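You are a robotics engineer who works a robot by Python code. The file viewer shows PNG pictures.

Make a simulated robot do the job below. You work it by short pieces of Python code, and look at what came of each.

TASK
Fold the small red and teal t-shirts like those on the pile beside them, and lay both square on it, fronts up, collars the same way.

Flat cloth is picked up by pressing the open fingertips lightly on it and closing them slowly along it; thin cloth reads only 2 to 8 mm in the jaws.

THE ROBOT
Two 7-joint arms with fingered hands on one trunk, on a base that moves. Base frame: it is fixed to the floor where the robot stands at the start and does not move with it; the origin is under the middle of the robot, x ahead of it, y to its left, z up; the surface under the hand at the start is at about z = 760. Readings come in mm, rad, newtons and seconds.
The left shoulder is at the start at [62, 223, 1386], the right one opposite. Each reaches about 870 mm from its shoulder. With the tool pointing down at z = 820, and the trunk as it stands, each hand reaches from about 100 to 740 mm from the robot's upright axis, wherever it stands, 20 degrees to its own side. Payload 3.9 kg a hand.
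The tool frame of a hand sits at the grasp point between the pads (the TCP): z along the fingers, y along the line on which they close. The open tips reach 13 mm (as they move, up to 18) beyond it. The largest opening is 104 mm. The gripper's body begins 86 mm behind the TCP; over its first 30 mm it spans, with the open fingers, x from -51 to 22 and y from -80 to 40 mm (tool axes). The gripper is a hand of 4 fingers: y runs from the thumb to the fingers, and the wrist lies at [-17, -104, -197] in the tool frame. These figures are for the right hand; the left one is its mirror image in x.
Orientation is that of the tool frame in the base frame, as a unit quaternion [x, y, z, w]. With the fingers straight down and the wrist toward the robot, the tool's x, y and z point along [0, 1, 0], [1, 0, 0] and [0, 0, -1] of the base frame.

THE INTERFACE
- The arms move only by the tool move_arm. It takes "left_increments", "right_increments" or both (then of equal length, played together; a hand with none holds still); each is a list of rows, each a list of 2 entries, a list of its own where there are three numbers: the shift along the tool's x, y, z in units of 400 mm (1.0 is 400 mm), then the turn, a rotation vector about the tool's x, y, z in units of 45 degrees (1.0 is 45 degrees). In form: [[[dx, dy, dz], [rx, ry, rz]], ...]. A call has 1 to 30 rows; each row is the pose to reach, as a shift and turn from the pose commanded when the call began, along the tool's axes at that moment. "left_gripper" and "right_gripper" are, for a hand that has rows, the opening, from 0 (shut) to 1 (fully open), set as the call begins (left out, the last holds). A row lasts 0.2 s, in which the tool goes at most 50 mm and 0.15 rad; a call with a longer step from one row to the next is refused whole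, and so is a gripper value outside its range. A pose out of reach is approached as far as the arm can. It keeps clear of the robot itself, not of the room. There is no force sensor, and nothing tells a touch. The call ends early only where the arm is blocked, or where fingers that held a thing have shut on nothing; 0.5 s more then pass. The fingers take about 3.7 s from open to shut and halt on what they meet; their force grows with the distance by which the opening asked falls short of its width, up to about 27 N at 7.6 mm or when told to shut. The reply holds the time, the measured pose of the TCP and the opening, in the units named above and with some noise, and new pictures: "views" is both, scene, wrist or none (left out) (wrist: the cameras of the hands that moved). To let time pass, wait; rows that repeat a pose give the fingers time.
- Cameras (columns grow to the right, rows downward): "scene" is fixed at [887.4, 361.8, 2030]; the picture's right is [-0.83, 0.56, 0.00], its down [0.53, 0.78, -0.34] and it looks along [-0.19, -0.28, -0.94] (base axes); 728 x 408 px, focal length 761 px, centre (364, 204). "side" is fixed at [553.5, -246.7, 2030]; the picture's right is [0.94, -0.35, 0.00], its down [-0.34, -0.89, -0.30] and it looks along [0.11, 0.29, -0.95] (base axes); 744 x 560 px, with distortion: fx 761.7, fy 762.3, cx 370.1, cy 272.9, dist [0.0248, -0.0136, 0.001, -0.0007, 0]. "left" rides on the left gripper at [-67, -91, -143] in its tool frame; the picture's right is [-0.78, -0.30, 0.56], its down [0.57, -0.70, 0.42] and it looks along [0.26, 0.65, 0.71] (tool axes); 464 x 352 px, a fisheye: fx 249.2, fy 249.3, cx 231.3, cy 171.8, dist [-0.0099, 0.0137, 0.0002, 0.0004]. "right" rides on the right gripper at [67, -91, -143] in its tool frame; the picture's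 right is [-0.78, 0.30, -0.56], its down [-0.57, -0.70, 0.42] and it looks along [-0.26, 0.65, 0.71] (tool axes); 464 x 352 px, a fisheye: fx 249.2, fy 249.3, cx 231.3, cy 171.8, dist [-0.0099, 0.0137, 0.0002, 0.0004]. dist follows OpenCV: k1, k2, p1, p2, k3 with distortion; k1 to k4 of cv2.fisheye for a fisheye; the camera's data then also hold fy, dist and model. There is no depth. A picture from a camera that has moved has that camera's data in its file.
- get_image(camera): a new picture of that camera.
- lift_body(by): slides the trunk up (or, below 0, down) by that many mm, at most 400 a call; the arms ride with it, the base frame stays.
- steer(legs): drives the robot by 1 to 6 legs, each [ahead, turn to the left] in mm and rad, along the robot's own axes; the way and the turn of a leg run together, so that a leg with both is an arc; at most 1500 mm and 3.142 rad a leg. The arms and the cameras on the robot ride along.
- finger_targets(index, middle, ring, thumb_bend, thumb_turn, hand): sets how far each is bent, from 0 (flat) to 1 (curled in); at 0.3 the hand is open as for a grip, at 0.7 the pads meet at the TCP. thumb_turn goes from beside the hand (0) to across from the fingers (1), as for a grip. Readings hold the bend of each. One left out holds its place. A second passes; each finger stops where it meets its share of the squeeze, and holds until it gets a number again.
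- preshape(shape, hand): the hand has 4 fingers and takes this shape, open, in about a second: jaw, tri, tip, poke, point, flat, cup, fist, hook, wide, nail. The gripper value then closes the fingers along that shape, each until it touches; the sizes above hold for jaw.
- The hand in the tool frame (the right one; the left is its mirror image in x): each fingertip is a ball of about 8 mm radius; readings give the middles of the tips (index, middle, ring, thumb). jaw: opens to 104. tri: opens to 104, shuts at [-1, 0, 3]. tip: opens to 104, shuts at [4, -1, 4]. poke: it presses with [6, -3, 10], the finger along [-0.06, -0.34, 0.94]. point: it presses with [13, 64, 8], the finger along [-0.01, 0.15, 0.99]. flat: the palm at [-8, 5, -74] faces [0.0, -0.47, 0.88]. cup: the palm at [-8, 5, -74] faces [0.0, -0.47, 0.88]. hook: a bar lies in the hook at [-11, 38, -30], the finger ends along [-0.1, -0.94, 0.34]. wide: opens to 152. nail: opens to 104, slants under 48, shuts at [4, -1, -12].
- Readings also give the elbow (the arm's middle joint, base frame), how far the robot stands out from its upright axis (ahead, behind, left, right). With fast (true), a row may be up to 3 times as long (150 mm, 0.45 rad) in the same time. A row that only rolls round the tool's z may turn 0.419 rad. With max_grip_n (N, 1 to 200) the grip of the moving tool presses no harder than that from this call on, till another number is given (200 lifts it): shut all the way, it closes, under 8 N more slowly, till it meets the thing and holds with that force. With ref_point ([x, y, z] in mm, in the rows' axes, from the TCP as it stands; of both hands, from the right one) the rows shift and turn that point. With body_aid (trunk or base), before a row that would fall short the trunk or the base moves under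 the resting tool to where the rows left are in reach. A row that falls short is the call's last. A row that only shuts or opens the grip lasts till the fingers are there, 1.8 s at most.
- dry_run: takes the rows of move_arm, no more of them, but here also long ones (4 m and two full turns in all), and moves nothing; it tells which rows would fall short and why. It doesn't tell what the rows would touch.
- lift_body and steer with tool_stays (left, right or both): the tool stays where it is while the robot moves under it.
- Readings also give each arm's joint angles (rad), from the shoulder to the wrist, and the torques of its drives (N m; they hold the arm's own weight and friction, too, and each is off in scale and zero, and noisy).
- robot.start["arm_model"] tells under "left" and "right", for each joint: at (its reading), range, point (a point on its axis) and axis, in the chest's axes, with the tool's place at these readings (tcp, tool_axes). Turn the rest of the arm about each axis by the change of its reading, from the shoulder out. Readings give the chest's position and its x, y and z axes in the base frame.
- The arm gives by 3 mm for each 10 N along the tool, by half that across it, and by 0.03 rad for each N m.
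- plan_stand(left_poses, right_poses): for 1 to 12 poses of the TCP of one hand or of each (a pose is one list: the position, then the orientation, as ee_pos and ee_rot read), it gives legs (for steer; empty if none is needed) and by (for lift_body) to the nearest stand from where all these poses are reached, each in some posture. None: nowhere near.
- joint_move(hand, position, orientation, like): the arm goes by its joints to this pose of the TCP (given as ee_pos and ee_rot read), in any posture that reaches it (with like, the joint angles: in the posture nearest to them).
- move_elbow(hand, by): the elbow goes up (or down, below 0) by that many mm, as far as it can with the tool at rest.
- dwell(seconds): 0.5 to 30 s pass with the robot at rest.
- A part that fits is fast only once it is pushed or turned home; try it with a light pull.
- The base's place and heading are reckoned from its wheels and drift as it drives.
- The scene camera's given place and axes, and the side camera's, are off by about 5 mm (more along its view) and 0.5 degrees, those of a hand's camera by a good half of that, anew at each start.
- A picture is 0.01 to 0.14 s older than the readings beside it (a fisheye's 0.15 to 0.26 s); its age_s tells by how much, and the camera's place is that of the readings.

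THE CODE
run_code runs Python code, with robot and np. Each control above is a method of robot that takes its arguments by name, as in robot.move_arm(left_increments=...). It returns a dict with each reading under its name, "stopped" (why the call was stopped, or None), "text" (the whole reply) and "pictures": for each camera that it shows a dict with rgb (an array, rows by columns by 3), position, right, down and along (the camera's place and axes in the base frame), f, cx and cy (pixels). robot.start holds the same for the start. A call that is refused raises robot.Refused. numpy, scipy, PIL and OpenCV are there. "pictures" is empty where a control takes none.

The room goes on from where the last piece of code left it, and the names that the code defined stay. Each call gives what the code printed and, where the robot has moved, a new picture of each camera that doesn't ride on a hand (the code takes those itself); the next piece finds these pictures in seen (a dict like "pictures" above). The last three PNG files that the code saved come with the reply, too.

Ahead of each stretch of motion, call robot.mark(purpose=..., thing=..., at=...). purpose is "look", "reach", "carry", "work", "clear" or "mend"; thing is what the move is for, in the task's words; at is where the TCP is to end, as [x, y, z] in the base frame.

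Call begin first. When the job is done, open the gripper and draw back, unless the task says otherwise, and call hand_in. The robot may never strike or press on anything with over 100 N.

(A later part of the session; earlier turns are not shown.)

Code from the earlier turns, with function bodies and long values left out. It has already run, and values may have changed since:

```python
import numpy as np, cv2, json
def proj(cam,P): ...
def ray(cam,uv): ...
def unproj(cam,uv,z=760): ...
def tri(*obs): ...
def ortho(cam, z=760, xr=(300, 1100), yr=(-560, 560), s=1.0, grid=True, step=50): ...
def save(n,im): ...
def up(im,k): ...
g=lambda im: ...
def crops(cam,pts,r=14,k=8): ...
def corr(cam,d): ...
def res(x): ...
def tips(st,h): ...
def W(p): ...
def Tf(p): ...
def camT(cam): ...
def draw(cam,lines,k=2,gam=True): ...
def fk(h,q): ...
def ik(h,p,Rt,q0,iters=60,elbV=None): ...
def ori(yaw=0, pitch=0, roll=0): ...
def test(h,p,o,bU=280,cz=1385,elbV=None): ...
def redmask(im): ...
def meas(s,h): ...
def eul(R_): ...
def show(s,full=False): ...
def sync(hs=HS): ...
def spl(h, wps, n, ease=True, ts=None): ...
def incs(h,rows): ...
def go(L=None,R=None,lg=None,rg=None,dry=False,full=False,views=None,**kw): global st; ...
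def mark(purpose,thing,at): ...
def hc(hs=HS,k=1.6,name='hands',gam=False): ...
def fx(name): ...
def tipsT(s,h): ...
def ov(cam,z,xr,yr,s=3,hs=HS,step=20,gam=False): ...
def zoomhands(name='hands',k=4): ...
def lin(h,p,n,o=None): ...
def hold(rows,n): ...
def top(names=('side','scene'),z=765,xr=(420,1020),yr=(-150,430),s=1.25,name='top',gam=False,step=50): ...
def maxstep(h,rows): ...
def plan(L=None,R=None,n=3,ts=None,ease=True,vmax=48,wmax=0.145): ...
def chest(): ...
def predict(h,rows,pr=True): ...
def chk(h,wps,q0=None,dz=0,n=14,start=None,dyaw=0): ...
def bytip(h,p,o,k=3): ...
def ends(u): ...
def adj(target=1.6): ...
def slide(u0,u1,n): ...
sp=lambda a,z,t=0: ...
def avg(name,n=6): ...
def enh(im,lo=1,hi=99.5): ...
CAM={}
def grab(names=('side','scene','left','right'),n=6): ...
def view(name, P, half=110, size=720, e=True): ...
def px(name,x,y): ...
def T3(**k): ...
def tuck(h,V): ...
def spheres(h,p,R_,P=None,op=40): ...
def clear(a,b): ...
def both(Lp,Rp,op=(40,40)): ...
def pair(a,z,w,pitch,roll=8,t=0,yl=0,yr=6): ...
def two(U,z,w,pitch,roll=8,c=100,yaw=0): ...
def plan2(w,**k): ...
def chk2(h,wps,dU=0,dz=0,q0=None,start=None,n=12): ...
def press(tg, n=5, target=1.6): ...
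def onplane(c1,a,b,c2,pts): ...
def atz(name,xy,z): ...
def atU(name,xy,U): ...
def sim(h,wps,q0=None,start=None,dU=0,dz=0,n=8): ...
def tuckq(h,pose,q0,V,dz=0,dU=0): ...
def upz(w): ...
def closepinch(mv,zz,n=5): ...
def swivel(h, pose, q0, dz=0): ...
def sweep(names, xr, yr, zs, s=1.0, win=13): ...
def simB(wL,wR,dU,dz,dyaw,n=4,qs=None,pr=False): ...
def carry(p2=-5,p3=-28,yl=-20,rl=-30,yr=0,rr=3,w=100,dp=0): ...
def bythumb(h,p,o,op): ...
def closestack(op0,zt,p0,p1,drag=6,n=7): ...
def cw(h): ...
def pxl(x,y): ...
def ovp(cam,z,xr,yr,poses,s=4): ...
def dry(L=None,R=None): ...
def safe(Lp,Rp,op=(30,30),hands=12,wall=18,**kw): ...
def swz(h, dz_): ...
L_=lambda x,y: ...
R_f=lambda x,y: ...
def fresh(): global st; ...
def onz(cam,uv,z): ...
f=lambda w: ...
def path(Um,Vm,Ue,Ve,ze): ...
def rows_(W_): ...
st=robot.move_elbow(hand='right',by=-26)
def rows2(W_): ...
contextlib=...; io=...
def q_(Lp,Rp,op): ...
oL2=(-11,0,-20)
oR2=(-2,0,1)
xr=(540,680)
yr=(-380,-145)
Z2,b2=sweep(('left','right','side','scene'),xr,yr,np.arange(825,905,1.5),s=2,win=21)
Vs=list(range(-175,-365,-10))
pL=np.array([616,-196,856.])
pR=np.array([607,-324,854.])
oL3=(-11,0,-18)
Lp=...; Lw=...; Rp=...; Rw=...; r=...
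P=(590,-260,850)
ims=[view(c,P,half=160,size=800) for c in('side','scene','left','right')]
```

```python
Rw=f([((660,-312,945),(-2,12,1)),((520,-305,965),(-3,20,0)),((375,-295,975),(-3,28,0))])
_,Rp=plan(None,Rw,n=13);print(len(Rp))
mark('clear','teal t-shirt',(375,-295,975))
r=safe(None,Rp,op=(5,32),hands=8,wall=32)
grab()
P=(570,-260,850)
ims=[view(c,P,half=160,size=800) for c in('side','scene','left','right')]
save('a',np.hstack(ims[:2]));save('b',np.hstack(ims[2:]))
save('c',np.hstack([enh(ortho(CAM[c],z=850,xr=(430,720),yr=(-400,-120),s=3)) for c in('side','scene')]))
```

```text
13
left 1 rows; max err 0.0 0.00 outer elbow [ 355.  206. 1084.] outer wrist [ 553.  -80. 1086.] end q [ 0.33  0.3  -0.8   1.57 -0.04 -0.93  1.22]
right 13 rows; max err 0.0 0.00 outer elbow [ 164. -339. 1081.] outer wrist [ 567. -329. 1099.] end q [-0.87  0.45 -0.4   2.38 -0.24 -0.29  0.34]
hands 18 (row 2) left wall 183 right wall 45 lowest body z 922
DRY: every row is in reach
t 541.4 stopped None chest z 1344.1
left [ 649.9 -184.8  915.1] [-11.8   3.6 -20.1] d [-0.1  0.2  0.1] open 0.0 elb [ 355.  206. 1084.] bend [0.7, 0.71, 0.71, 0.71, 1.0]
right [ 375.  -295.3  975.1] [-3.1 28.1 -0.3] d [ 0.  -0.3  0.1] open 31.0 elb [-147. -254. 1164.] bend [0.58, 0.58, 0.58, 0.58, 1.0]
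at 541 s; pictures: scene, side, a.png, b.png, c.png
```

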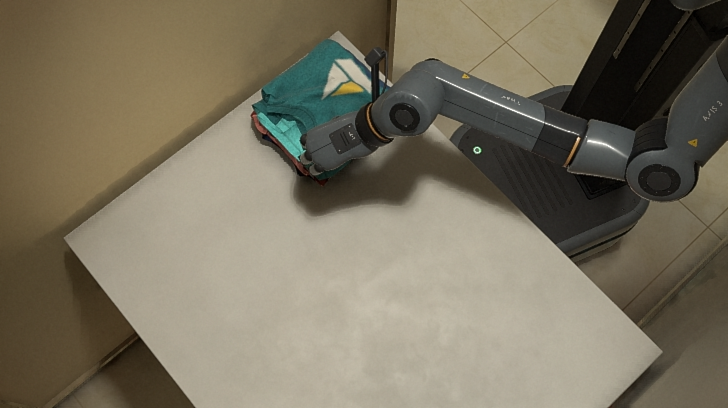

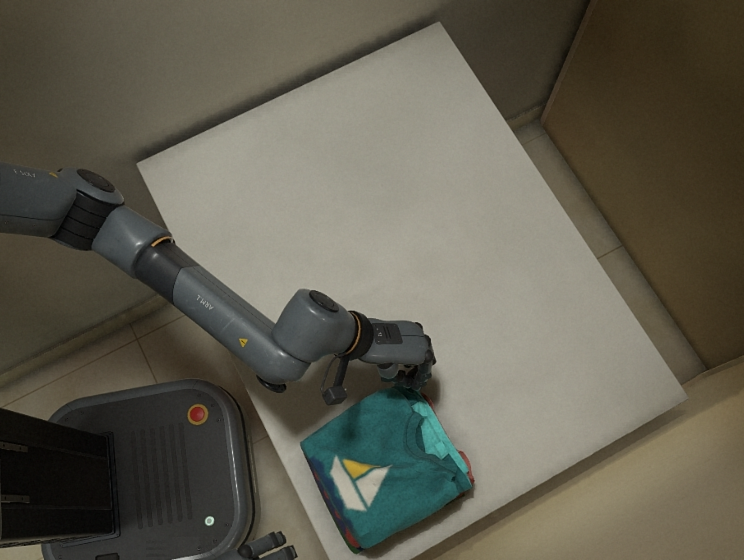

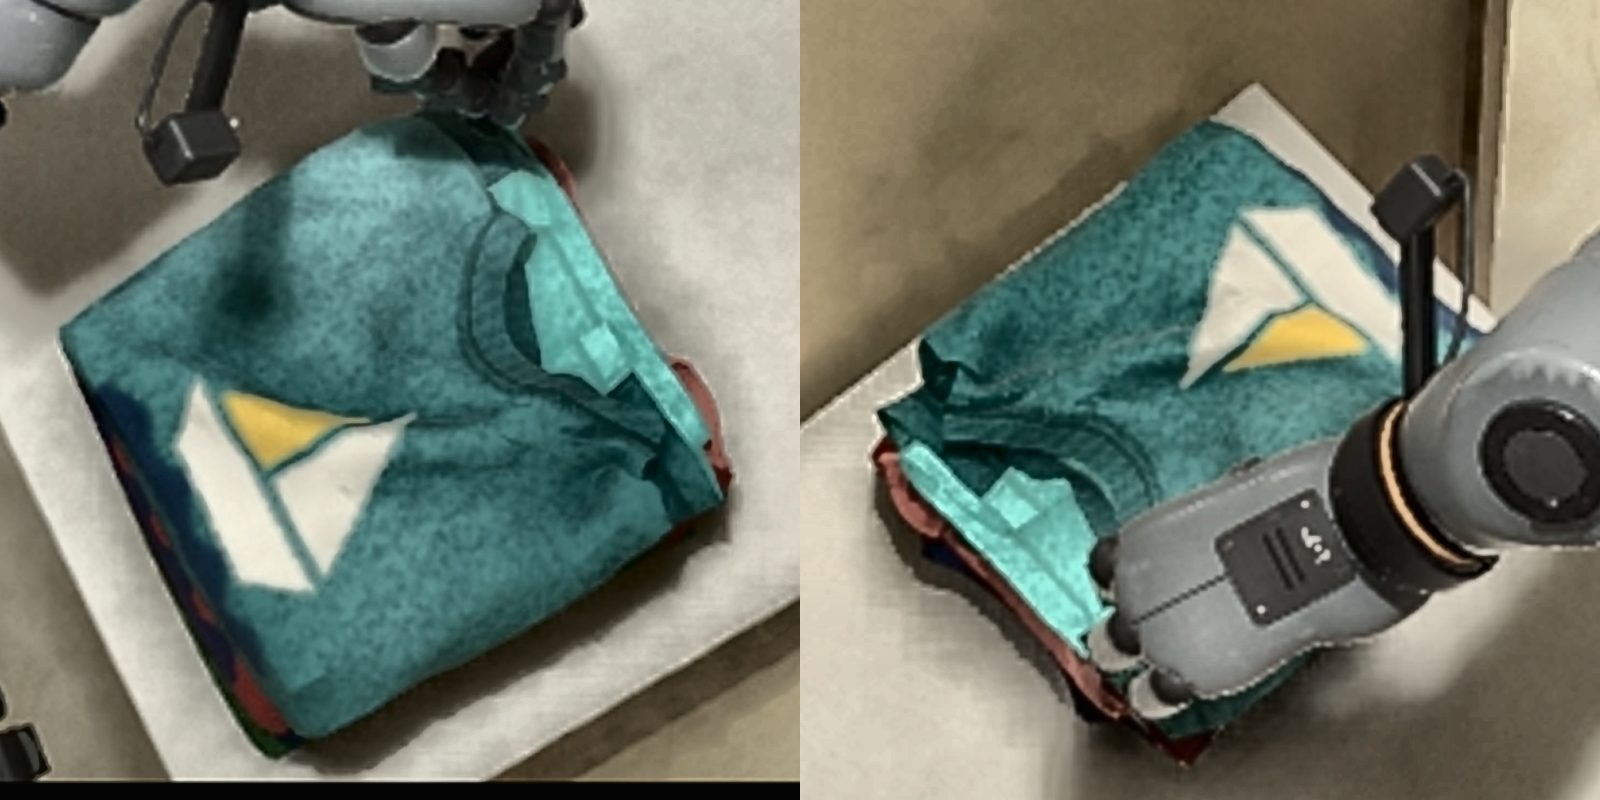

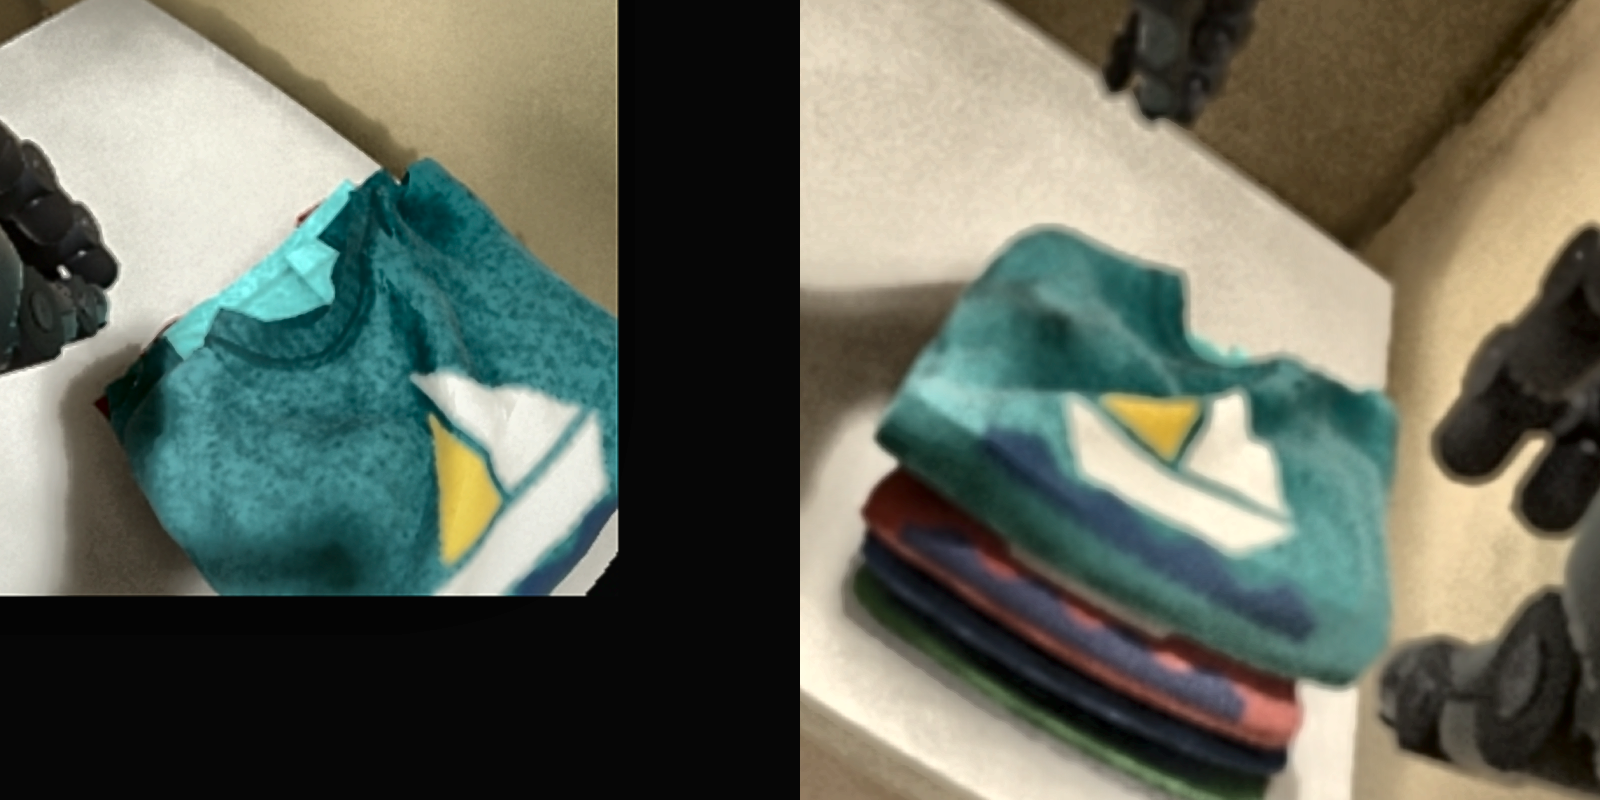

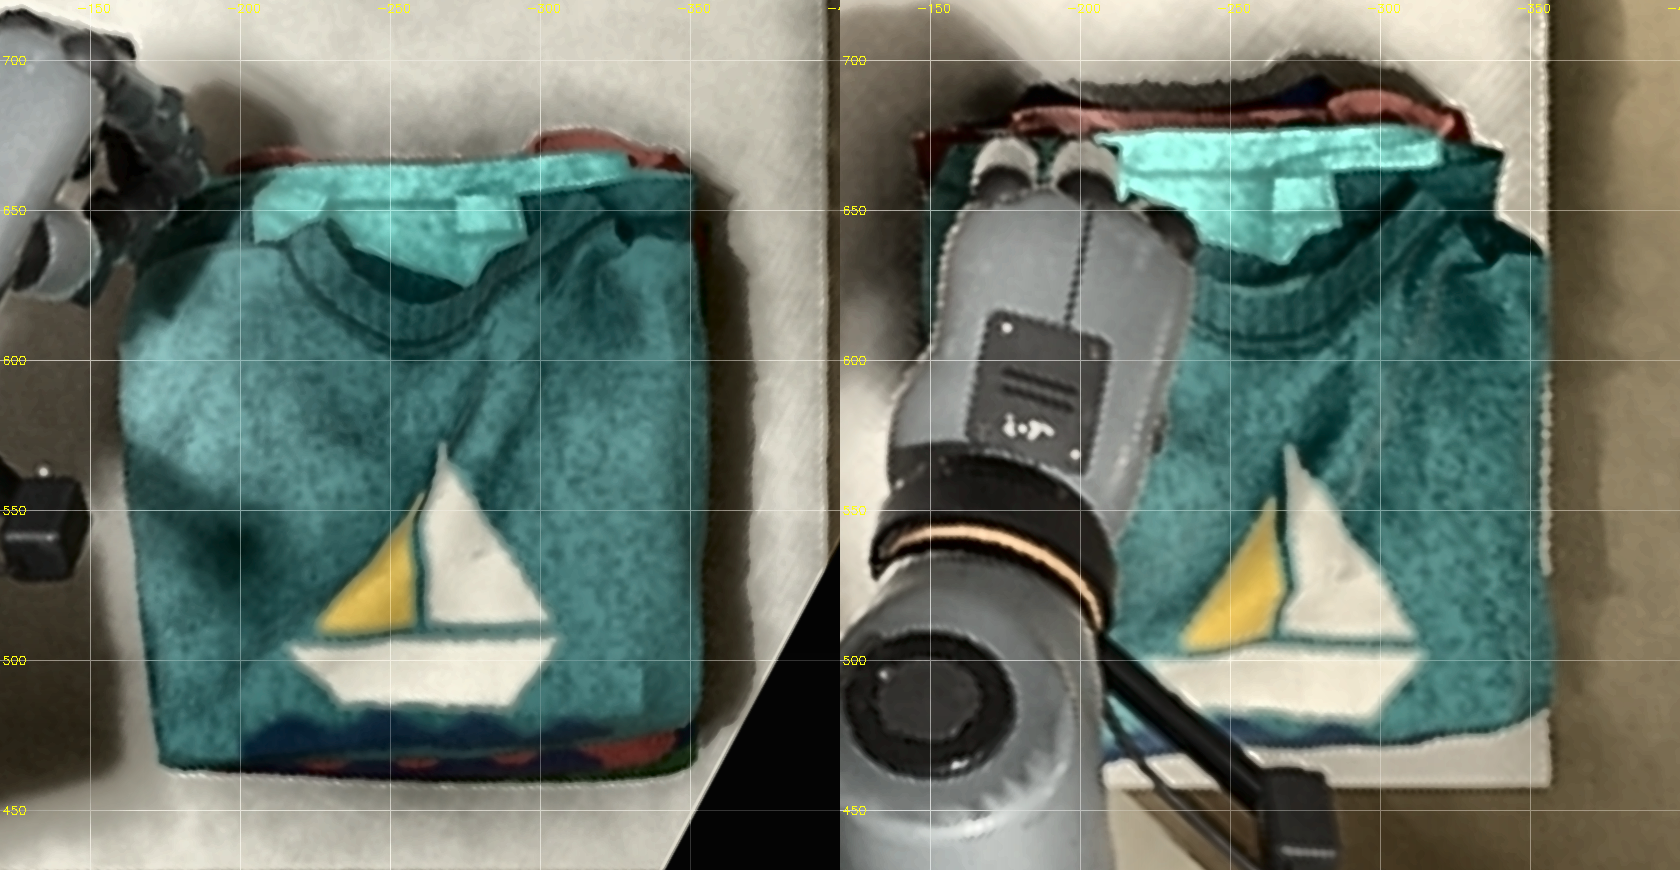

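```python
xr=(450,690);yr=(-380,-145)
Z2,b2=sweep(('left','right','side','scene'),xr,yr,np.arange(825,915,1.5),s=2,win=23)
Vs=list(range(-170,-360,-10));print('    ',' '.join('%4d'%v for v in Vs))
for U in list(range(660,465,-10)):
    print(U,' ',' '.join('%4d'%Z2[int((xr[1]-U)*2),int((yr[1]-v)*2)] if b2[int((xr[1]-U)*2),int((yr[1]-v)*2)]>0.5 else '   .' for v in Vs))
print('L junction',T3(left=(207,345),side=(497,210)))
print('L tip',T3(left=(218,310),side=(533,233),right=(383,272)))
print('L patch',T3(left=(167,337),side=(505,175)))
print('sail tip',T3(left=(412,375),side=(415,415),scene=(382,387)))
print('hull L',T3(side=(198,378),right=(262,393)))
```

```text
-170 -180 -190 -200 -210 -220 -230 -240 -250 -260 -270 -280 -290 -300 -310 -320 -330 -340 -350
660    876  832  832  838  840  840  837  825  825  825  825  832  829  826  844  844  847  910  891
650    888  835  825  825  907  852  843  843  825  825  834  832  831  846  885  853  850  853  859
640    901  835  825  912  849  852  849  844  834  829  831  832  829  901  858  859  835  829  855
630    864  825  828  910  847  861  835  835  832  832  829  832  909  861  862  862  864  873  859
620    832  825  825  861  858  829  832  826  840  835  849  858  862  864  861  852  862  852  861
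610    825  871  901  859  853  850  840  847  844  847  852  861  865  862  864  853  862  855  861
600    852  901  901  913  855    .  847  844  844  849  858  864  868  862  867  855  858  859  855
590    877  828  865  859  856  855  850  840  849  853  867  868  874  864  859  858  858  868  855
580    901  873  889  862  862  856  840  844  856  870  868  870  877  862  861  861  861  868  858
570    850  850  868  883  829  858  859  859  870  858  865  871  868  862  862  862  877  907  850
560    906  852  855  855  856  864  861  859  861  865  867  867  871  865  865  838  864  897  850
550    871  871  891  858  856  862  861  861  861  870  868  865  868  870  868  867  865  864  850
540    877  850  855  861  856  861  865  862  862  871  868  867  868  870  868  868  865  867  853
530    880  859  858  859  858  838  865  864  867  868  865  868  868  865  846  868  868  864  853
520    883  831  840  862  850  865  865  865  867  865  861  862  862  864  864  865  868  900  882
510    886  847  841  862  865  864  864  876  859  858  859  861  862  864  864  867  861  847  900
500    910  849  883  910  862  861  894  858  855  856  858  859  862  864  865  856  849  826  826
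490    864  906    .  864  909  844  853  856  856  856  859  859  864  864  847  844  828  894  894
480    835  906  862  861  907  847  855  856  853  849  847  847  850  850  825  825  825    .    .
470    834  906  831  849  859  868  850  888  861  868  870  849  825  838  874  876  876  840  865
L junction (array([ 637.566, -215.201,  851.871]), array([1.2, 1.2]))
L tip (array([ 645.901, -228.179,  854.685]), array([0.5, 0.9, 0.8]))
L patch (array([ 647.133, -204.475,  857.58 ]), array([0.2, 0.2]))
sail tip (array([ 572.883, -267.737,  854.724]), array([0.9, 0.7, 0.7]))
hull L (array([ 504.971, -214.943,  862.292]), array([1.6, 1.6]))
at 541 s; pictures: none, as the robot has not moved
```

```python
o=(6,0,-8)
pL=np.array([625,-192,849.])
Lp,_=plan(f([((630,-190,885),(0,0,-12)),((625,-192,866),o),(tuple(pL),o)]),None,n=8)
mark('mend','teal t-shirt',(638,-191,849))
r=safe(Lp,None,op=(30,32),hands=8,wall=30,lg=0.28)
if r:
    print(np.round(tipsT(st,'left')))
    Lp=[(pL+np.array([13,1,0.])*min(i+1,5)/5,ori(*o)) for i in range(7)]
    r=go(Lp,None,lg=0.0,full=True)
    Lp,_=plan(f([((642,-191,862),(6,-6,-8)),((656,-190,866),(5,-18,-8))]),None,n=6)
    mark('mend','teal t-shirt',(656,-190,866))
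    r=safe(Lp,None,op=(5,32),hands=8,wall=30)
    grab()
    P=(570,-250,850)
    ims=[view(c,P,half=160,size=800) for c in('side','scene','left','right')]
    save('a',np.hstack(ims[:2]));save('b',np.hstack(ims[2:]))
    save('c',np.hstack([enh(ortho(CAM[c],z=850,xr=(430,720),yr=(-400,-120),s=3)) for c in('side','scene')]))
```

```text
left 8 rows; max err 0.0 0.00 outer elbow [ 354.  203. 1083.] outer wrist [ 551.  -84. 1086.] end q [ 0.38  0.06 -0.88  1.24 -0.3  -1.19  1.53]
right 1 rows; max err 0.0 0.00 outer elbow [-148. -258. 1164.] outer wrist [ 190. -302. 1100.] end q [-0.87  0.46 -0.4   2.38 -0.25 -0.29  0.35]
hands 110 (row 5) left wall 186 right wall 90 lowest body z 862
DRY: every row is in reach
t 543.5 stopped None chest z 1343.5
left [ 624.4 -192.   849.6] [ 6.1  0.  -8. ] d [-0.6  0.   0.6] open 27.0 elb [ 374.  153. 1094.] bend [0.58, 0.59, 0.59, 0.6, 1.0]
right [ 375.1 -295.8  974.8] [-3.2 28.  -0.2] d [ 0.1 -0.8 -0.2] open 31.0 elb [-148. -255. 1163.] bend [0.58, 0.58, 0.58, 0.58, 1.0]
[[ 648. -199.  846.]
 [ 645. -179.  844.]
 [ 644. -159.  845.]
 [ 602. -195.  846.]]
t 545.2 stopped None chest z 1343.5
left [ 637.6 -190.7  849.1] [ 6.1  0.  -8. ] d [-0.4  0.3  0.1] open 0.0 elb [ 378.  149. 1097.] bend [0.7, 0.71, 0.72, 0.7, 1.0]
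   tips [[-7.3, 4.4, 4.5], [10.8, 4.1, 3.7], [29.0, -0.2, -0.1], [2.3, -1.9, 3.2]] tq [13.43, -2.6, 4.22, 6.51, -1.35, 0.16, 0.01] q [0.501, 0.171, -1.021, 1.248, -0.145, -1.203, 1.649]
right [ 375.2 -295.7  974.8] [-3.2 28.  -0.2] d [ 0.2 -0.7 -0.2] open 31.0 elb [-148. -255. 1163.] bend [0.58, 0.58, 0.58, 0.58, 1.0]
   tips [[8.8, 23.1, 4.9], [-11.5, 23.8, 4.0], [-31.5, 23.1, -0.1], [-0.3, -24.8, 3.3]] tq [-1.04, 2.24, 1.93, 9.19, -0.94, 1.28, -0.01] q [-0.873, 0.447, -0.4, 2.382, -0.253, -0.295, 0.349]
left 6 rows; max err 0.0 0.00 outer elbow [ 381.  149. 1098.] outer wrist [ 613. -150. 1081.] end q [ 0.62  0.15 -0.84  1.18  0.27 -1.27  1.36]
right 1 rows; max err 0.0 0.00 outer elbow [-148. -258. 1163.] outer wrist [ 190. -302. 1100.] end q [-0.87  0.46 -0.4   2.38 -0.25 -0.29  0.35]
hands 126 (row 0) left wall 240 right wall 90 lowest body z 865
DRY: every row is in reach
t 546.9 stopped None chest z 1343.2
left [ 655.5 -189.2  866.2] [  4.9 -18.4  -7.9] d [-0.5  0.8  0.2] open 0.0 elb [ 417.  137. 1125.] bend [0.69, 0.71, 0.71, 0.7, 1.0]
right [ 375.3 -295.6  974.8] [-3.2 28.  -0.2] d [ 0.3 -0.6 -0.2] open 31.0 elb [-148. -255. 1163.] bend [0.58, 0.58, 0.58, 0.58, 1.0]
at 547 s; pictures: scene, side, a.png, b.png, c.png
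```

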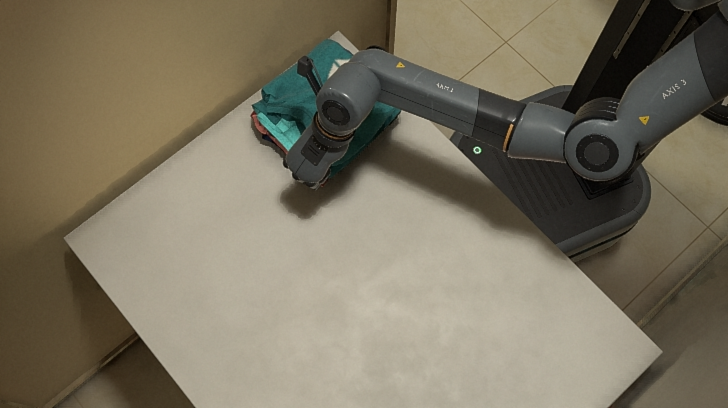

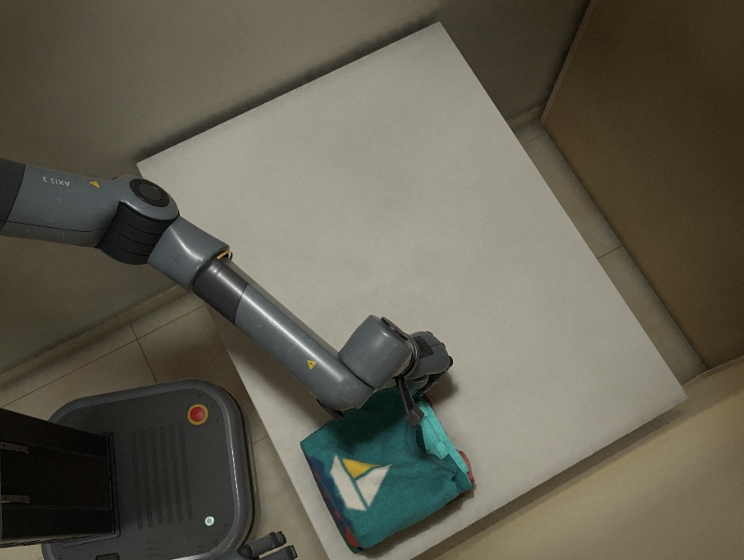

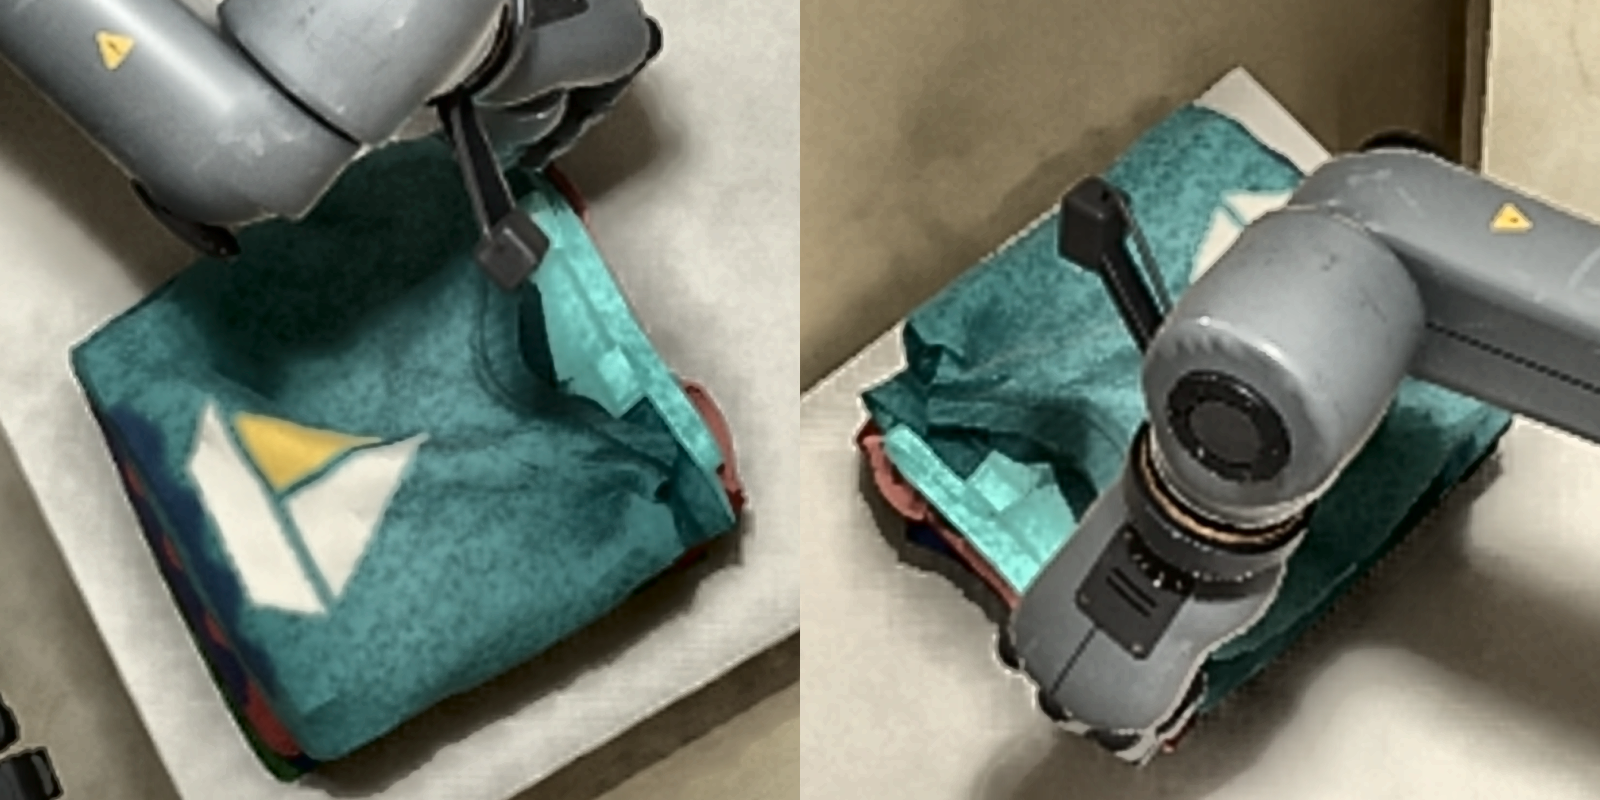

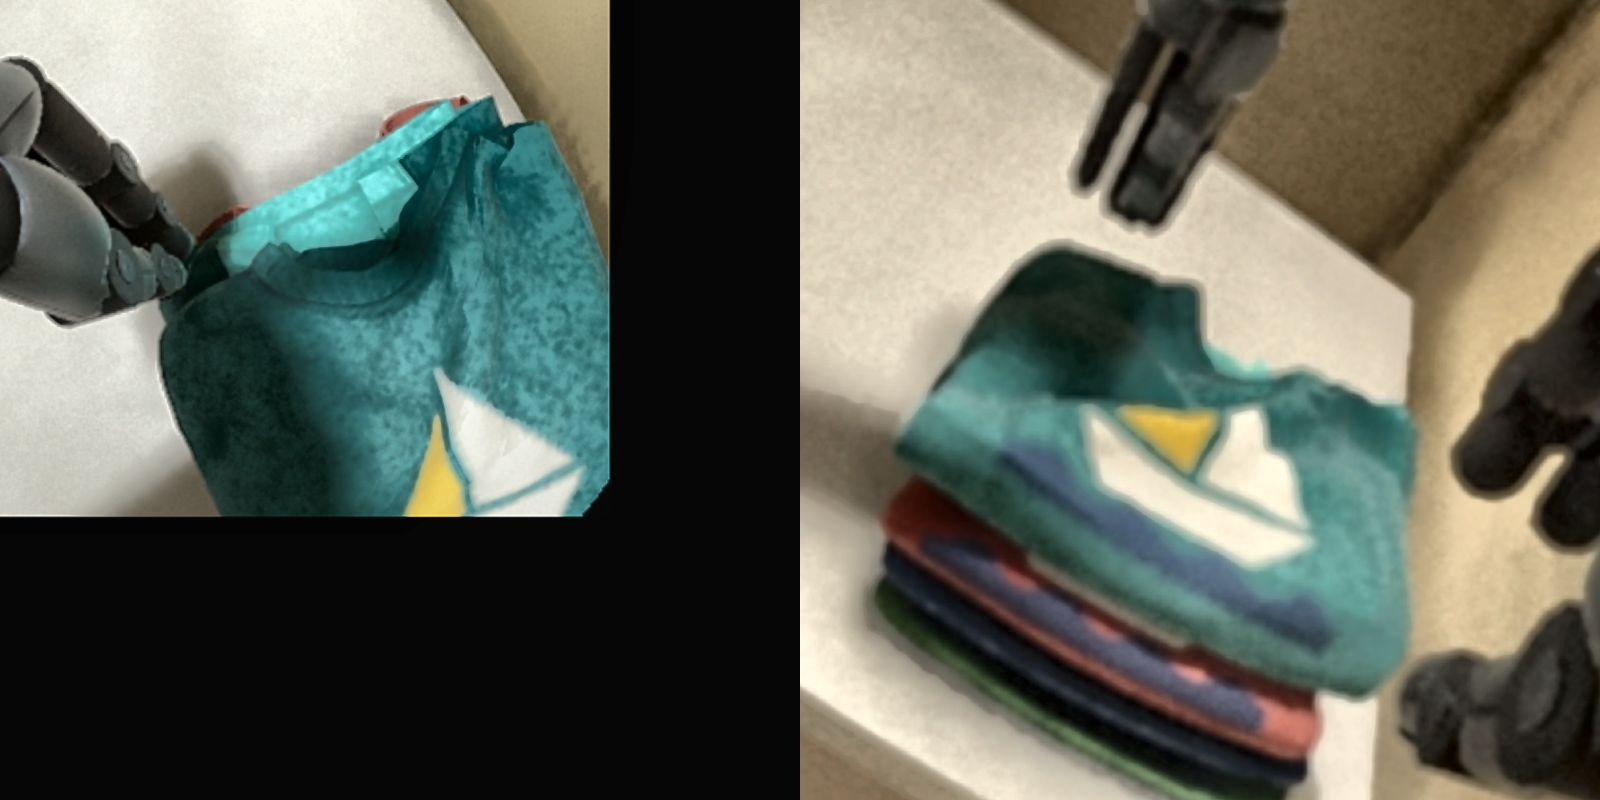

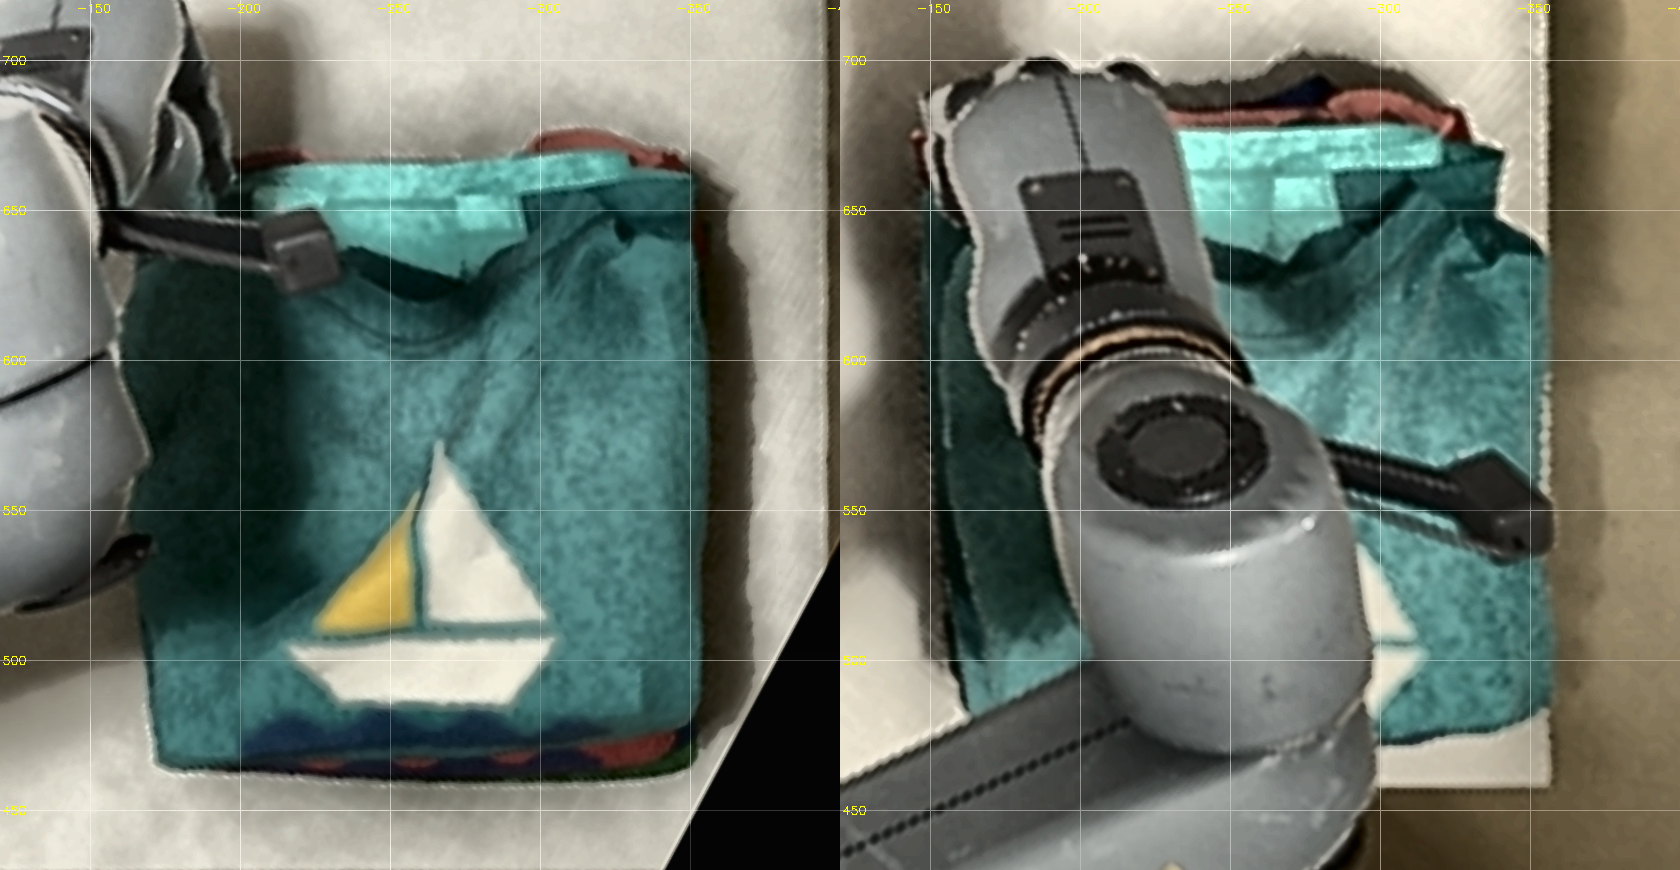

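```python
Lw=f([((658,-184,905),(4,-12,-8)),((600,-120,965),(-2,2,-8)),((420,20,985),(-12,20,-8))])
Rw=f([((360,-288,985),(-3,28,0))])
Lp,Rp=plan(Lw,Rw,n=15);print(len(Lp))
mark('clear','teal t-shirt',(420,20,985))
r=safe(Lp,Rp,op=(90,90),hands=15,wall=30,lg=0.85,rg=0.85)
grab()
P=(570,-260,840)
ims=[view(c,P,half=170,size=800) for c in('side','scene','left','right')]
save('a',np.hstack(ims[:2]));save('b',np.hstack(ims[2:]))
s0=camT(robot.start['pictures']['side'])
save('c',np.hstack([enh(ortho(CAM['side'],z=848,xr=(430,720),yr=(-400,-120),s=3)),enh(ortho(s0,z=795,xr=(430,720),yr=(-400,-120),s=3))]))
```

```text
15
left 15 rows; max err 0.0 0.00 outer elbow [ 260.  434. 1194.] outer wrist [ 269.   97. 1130.] end q [-0.21  1.11 -1.23  2.44 -0.95 -1.21  1.81]
right 15 rows; max err 0.0 0.00 outer elbow [-148. -258. 1164.] outer wrist [ 190. -302. 1100.] end q [-0.94  0.46 -0.41  2.44 -0.27 -0.28  0.34]
hands 129 (row 5) left wall -45 right wall 91 lowest body z 866
DRY: left hand would fall short: row 15 (row 15: the arm would meet the robot's body; short by 6.0 mm and 0.0 rad; another posture of the arm reaches the last pose; with body_aid the robot looks for a place from which the rows are in reach)
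NOT MOVED [129.3 -45.4  90.6   0. ] False
at 547 s; pictures: scene, side, a.png, b.png, c.png
```

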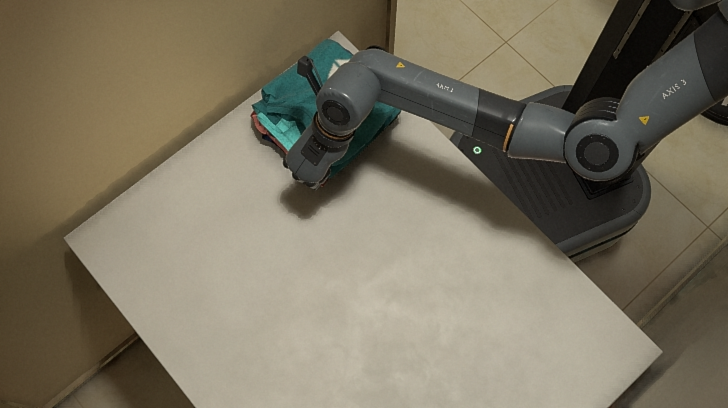

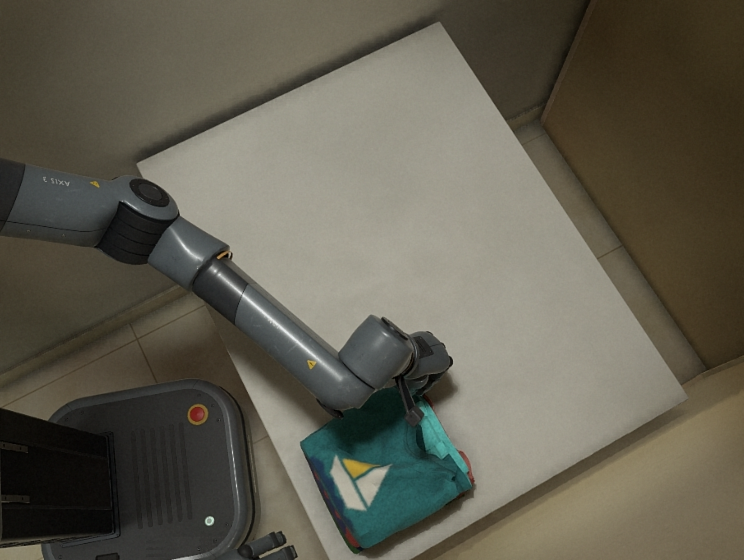

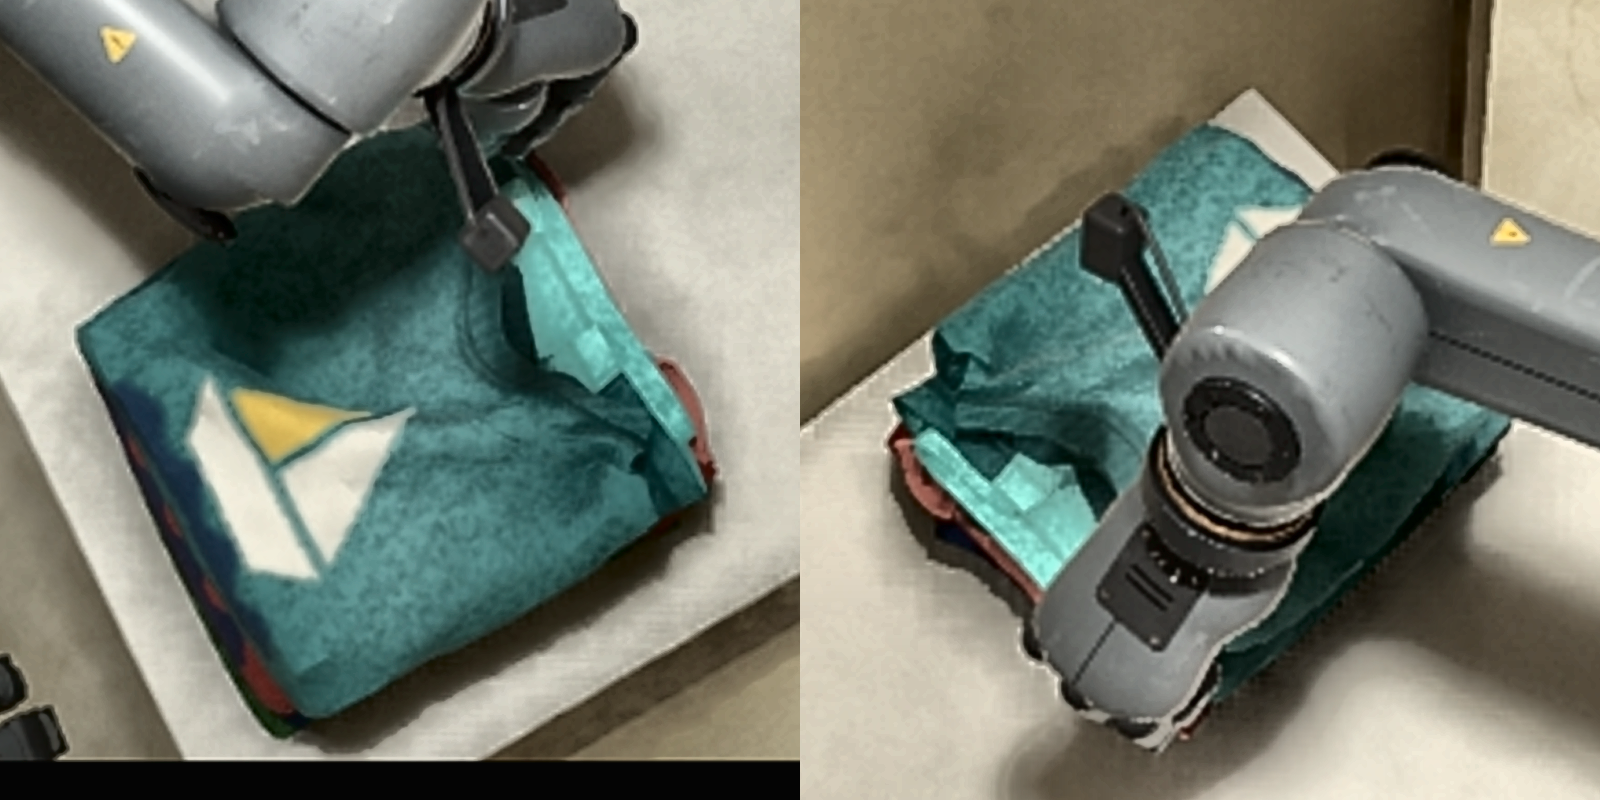

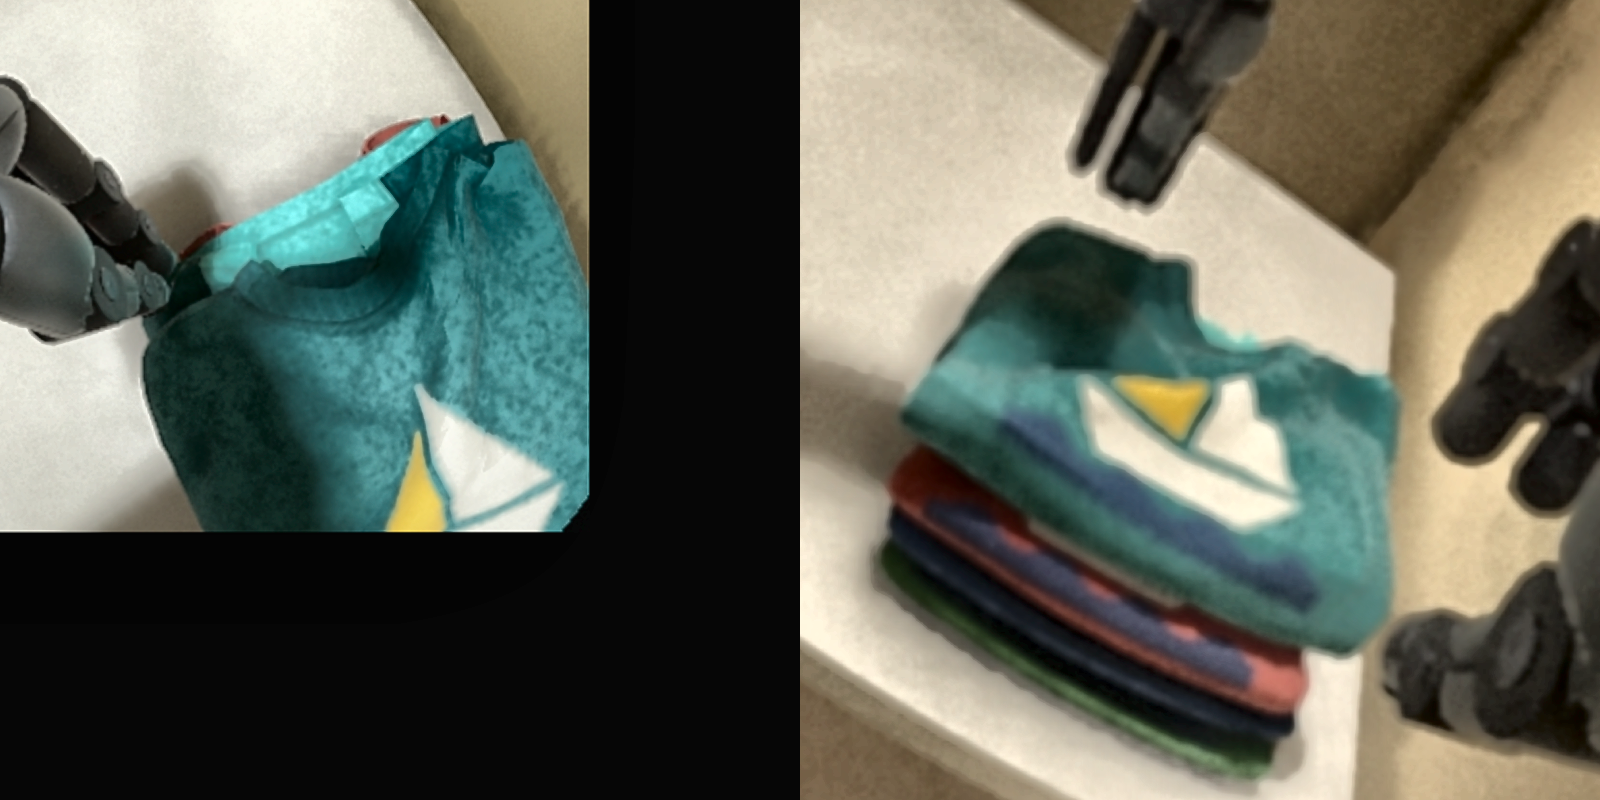

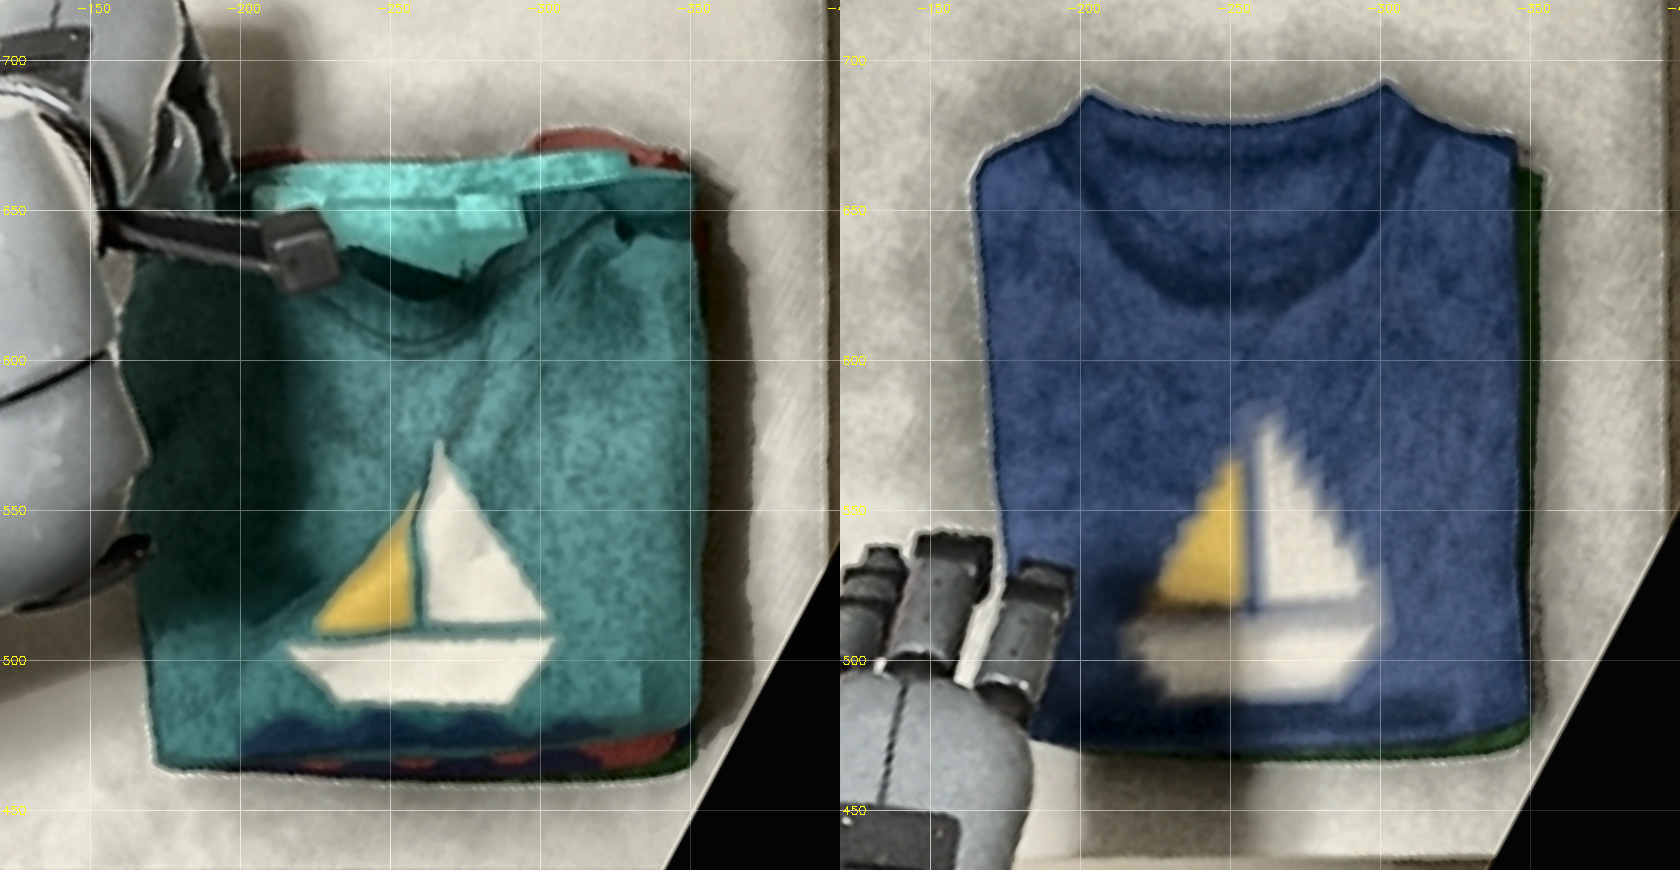

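```python
for end in [((600,-20,975),(-20,10,-8)),((620,0,960),(-25,10,-5)),((560,-40,975),(-25,15,-5)),((640,10,950),(-20,10,0))]:
    Lw=f([((658,-182,905),(2,-12,-8)),((648,-120,950),(-8,-2,-8)),end])
    Lp,Rp=plan(Lw,Rw,n=15)
    with contextlib.redirect_stdout(io.StringIO()): r=both(Lp,Rp,(90,90));o=predict('left',Lp)
    print(end,np.round(r),np.round(o[-1][3][3]),np.round(o[-1][0],2))
```

```text
((600, -20, 975), (-20, 10, -8)) [154.   9.  91.   0.] [ 335.  380. 1156.] [ 0.1   0.93 -0.82  2.19 -0.03 -0.98  1.24]
((620, 0, 960), (-25, 10, -5)) [154.  -1.  91.   0.] [ 341.  390. 1171.] [ 0.12  0.99 -0.81  2.13  0.03 -0.86  1.15]
((560, -40, 975), (-25, 15, -5)) [154.   9.  91.   0.] [ 321.  380. 1149.] [ 0.06  0.91 -0.93  2.23 -0.27 -0.97  1.28]
((640, 10, 950), (-20, 10, 0)) [154.  14.  91.   0.] [ 350.  375. 1161.] [ 0.17  0.94 -0.85  2.06 -0.05 -0.98  1.2 ]
at 547 s; pictures: none, as the robot has not moved
```

```python
for end in [((670,-50,970),(0,10,0)),((700,-20,960),(0,15,0)),((680,-30,965),(5,20,5)),((640,-60,970),(5,20,5)),((600,-70,975),(5,25,5))]:
    Lw=f([((658,-182,905),(4,-12,-8)),((660,-135,945),(3,0,-4)),end])
    Lp,Rp=plan(Lw,Rw,n=15)
    with contextlib.redirect_stdout(io.StringIO()): r=both(Lp,Rp,(90,90));o=predict('left',Lp)
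    print(end,np.round(r),np.round(o[-1][3][3]),np.round(o[-1][0],2))
```

```text
((670, -50, 970), (0, 10, 0)) [150. 102.  91.   0.] [ 399.  287. 1131.] [ 0.42  0.66 -0.95  1.88 -0.1  -1.4   1.44]
((700, -20, 960), (0, 15, 0)) [150.  82.  91.   0.] [ 395.  307. 1138.] [ 0.39  0.73 -0.94  1.83 -0.18 -1.27  1.49]
((680, -30, 965), (5, 20, 5)) [150. 108.  91.   0.] [ 398.  281. 1128.] [ 0.43  0.64 -1.04  1.8  -0.32 -1.49  1.56]
((640, -60, 970), (5, 20, 5)) [133. 128.  91.   0.] [ 395.  261. 1117.] [ 0.43  0.57 -1.11  1.83 -0.36 -1.6   1.58]
((600, -70, 975), (5, 25, 5)) [ 98. 132.  91.   0.] [ 383.  257. 1108.] [ 0.4   0.53 -1.2   1.87 -0.51 -1.7   1.64]
at 547 s; pictures: none, as the robot has not moved
```

```python
Lw=f([((658,-182,905),(4,-12,-8)),((660,-135,945),(3,0,-4)),((660,-40,980),(4,18,4))])
Lp,Rp=plan(Lw,Rw,n=14)
mark('clear','teal t-shirt',(660,-40,980))
r=safe(Lp,Rp,op=(90,90),hands=15,wall=30,lg=0.85,rg=0.85)
grab()
P=(570,-260,840)
ims=[view(c,P,half=170,size=800) for c in('side','scene','left','right')]
save('a',np.hstack(ims[:2]));save('b',np.hstack(ims[2:]))
save('c',np.hstack([enh(ortho(CAM['side'],z=848,xr=(430,720),yr=(-400,-120),s=3)),enh(ortho(CAM['scene'],z=795,xr=(430,720),yr=(-400,-120),s=3))]))
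```

```text
left 14 rows; max err 0.0 0.00 outer elbow [ 397.  282. 1127.] outer wrist [ 500.  -48. 1135.] end q [ 0.42  0.64 -1.03  1.88 -0.29 -1.53  1.53]
right 14 rows; max err 0.0 0.00 outer elbow [-148. -258. 1164.] outer wrist [ 190. -302. 1100.] end q [-0.94  0.46 -0.41  2.44 -0.27 -0.28  0.34]
hands 150 (row 7) left wall 107 right wall 91 lowest body z 863
DRY: every row is in reach
t 550.3 stopped None chest z 1343.3
left [659.5 -39.9 979.5] [ 3.9 17.9  3.8] d [-0.5  0.1 -0.5] open 88.3 elb [ 395.  283. 1126.] bend [0.36, 0.36, 0.36, 0.37, 0.98]
right [ 360.5 -288.8  984.4] [-3.2 28.2 -0.2] d [ 0.5 -0.8 -0.6] open 89.1 elb [-161. -247. 1178.] bend [0.36, 0.36, 0.36, 0.36, 0.98]
at 550 s; pictures: scene, side, a.png, b.png, c.png
```

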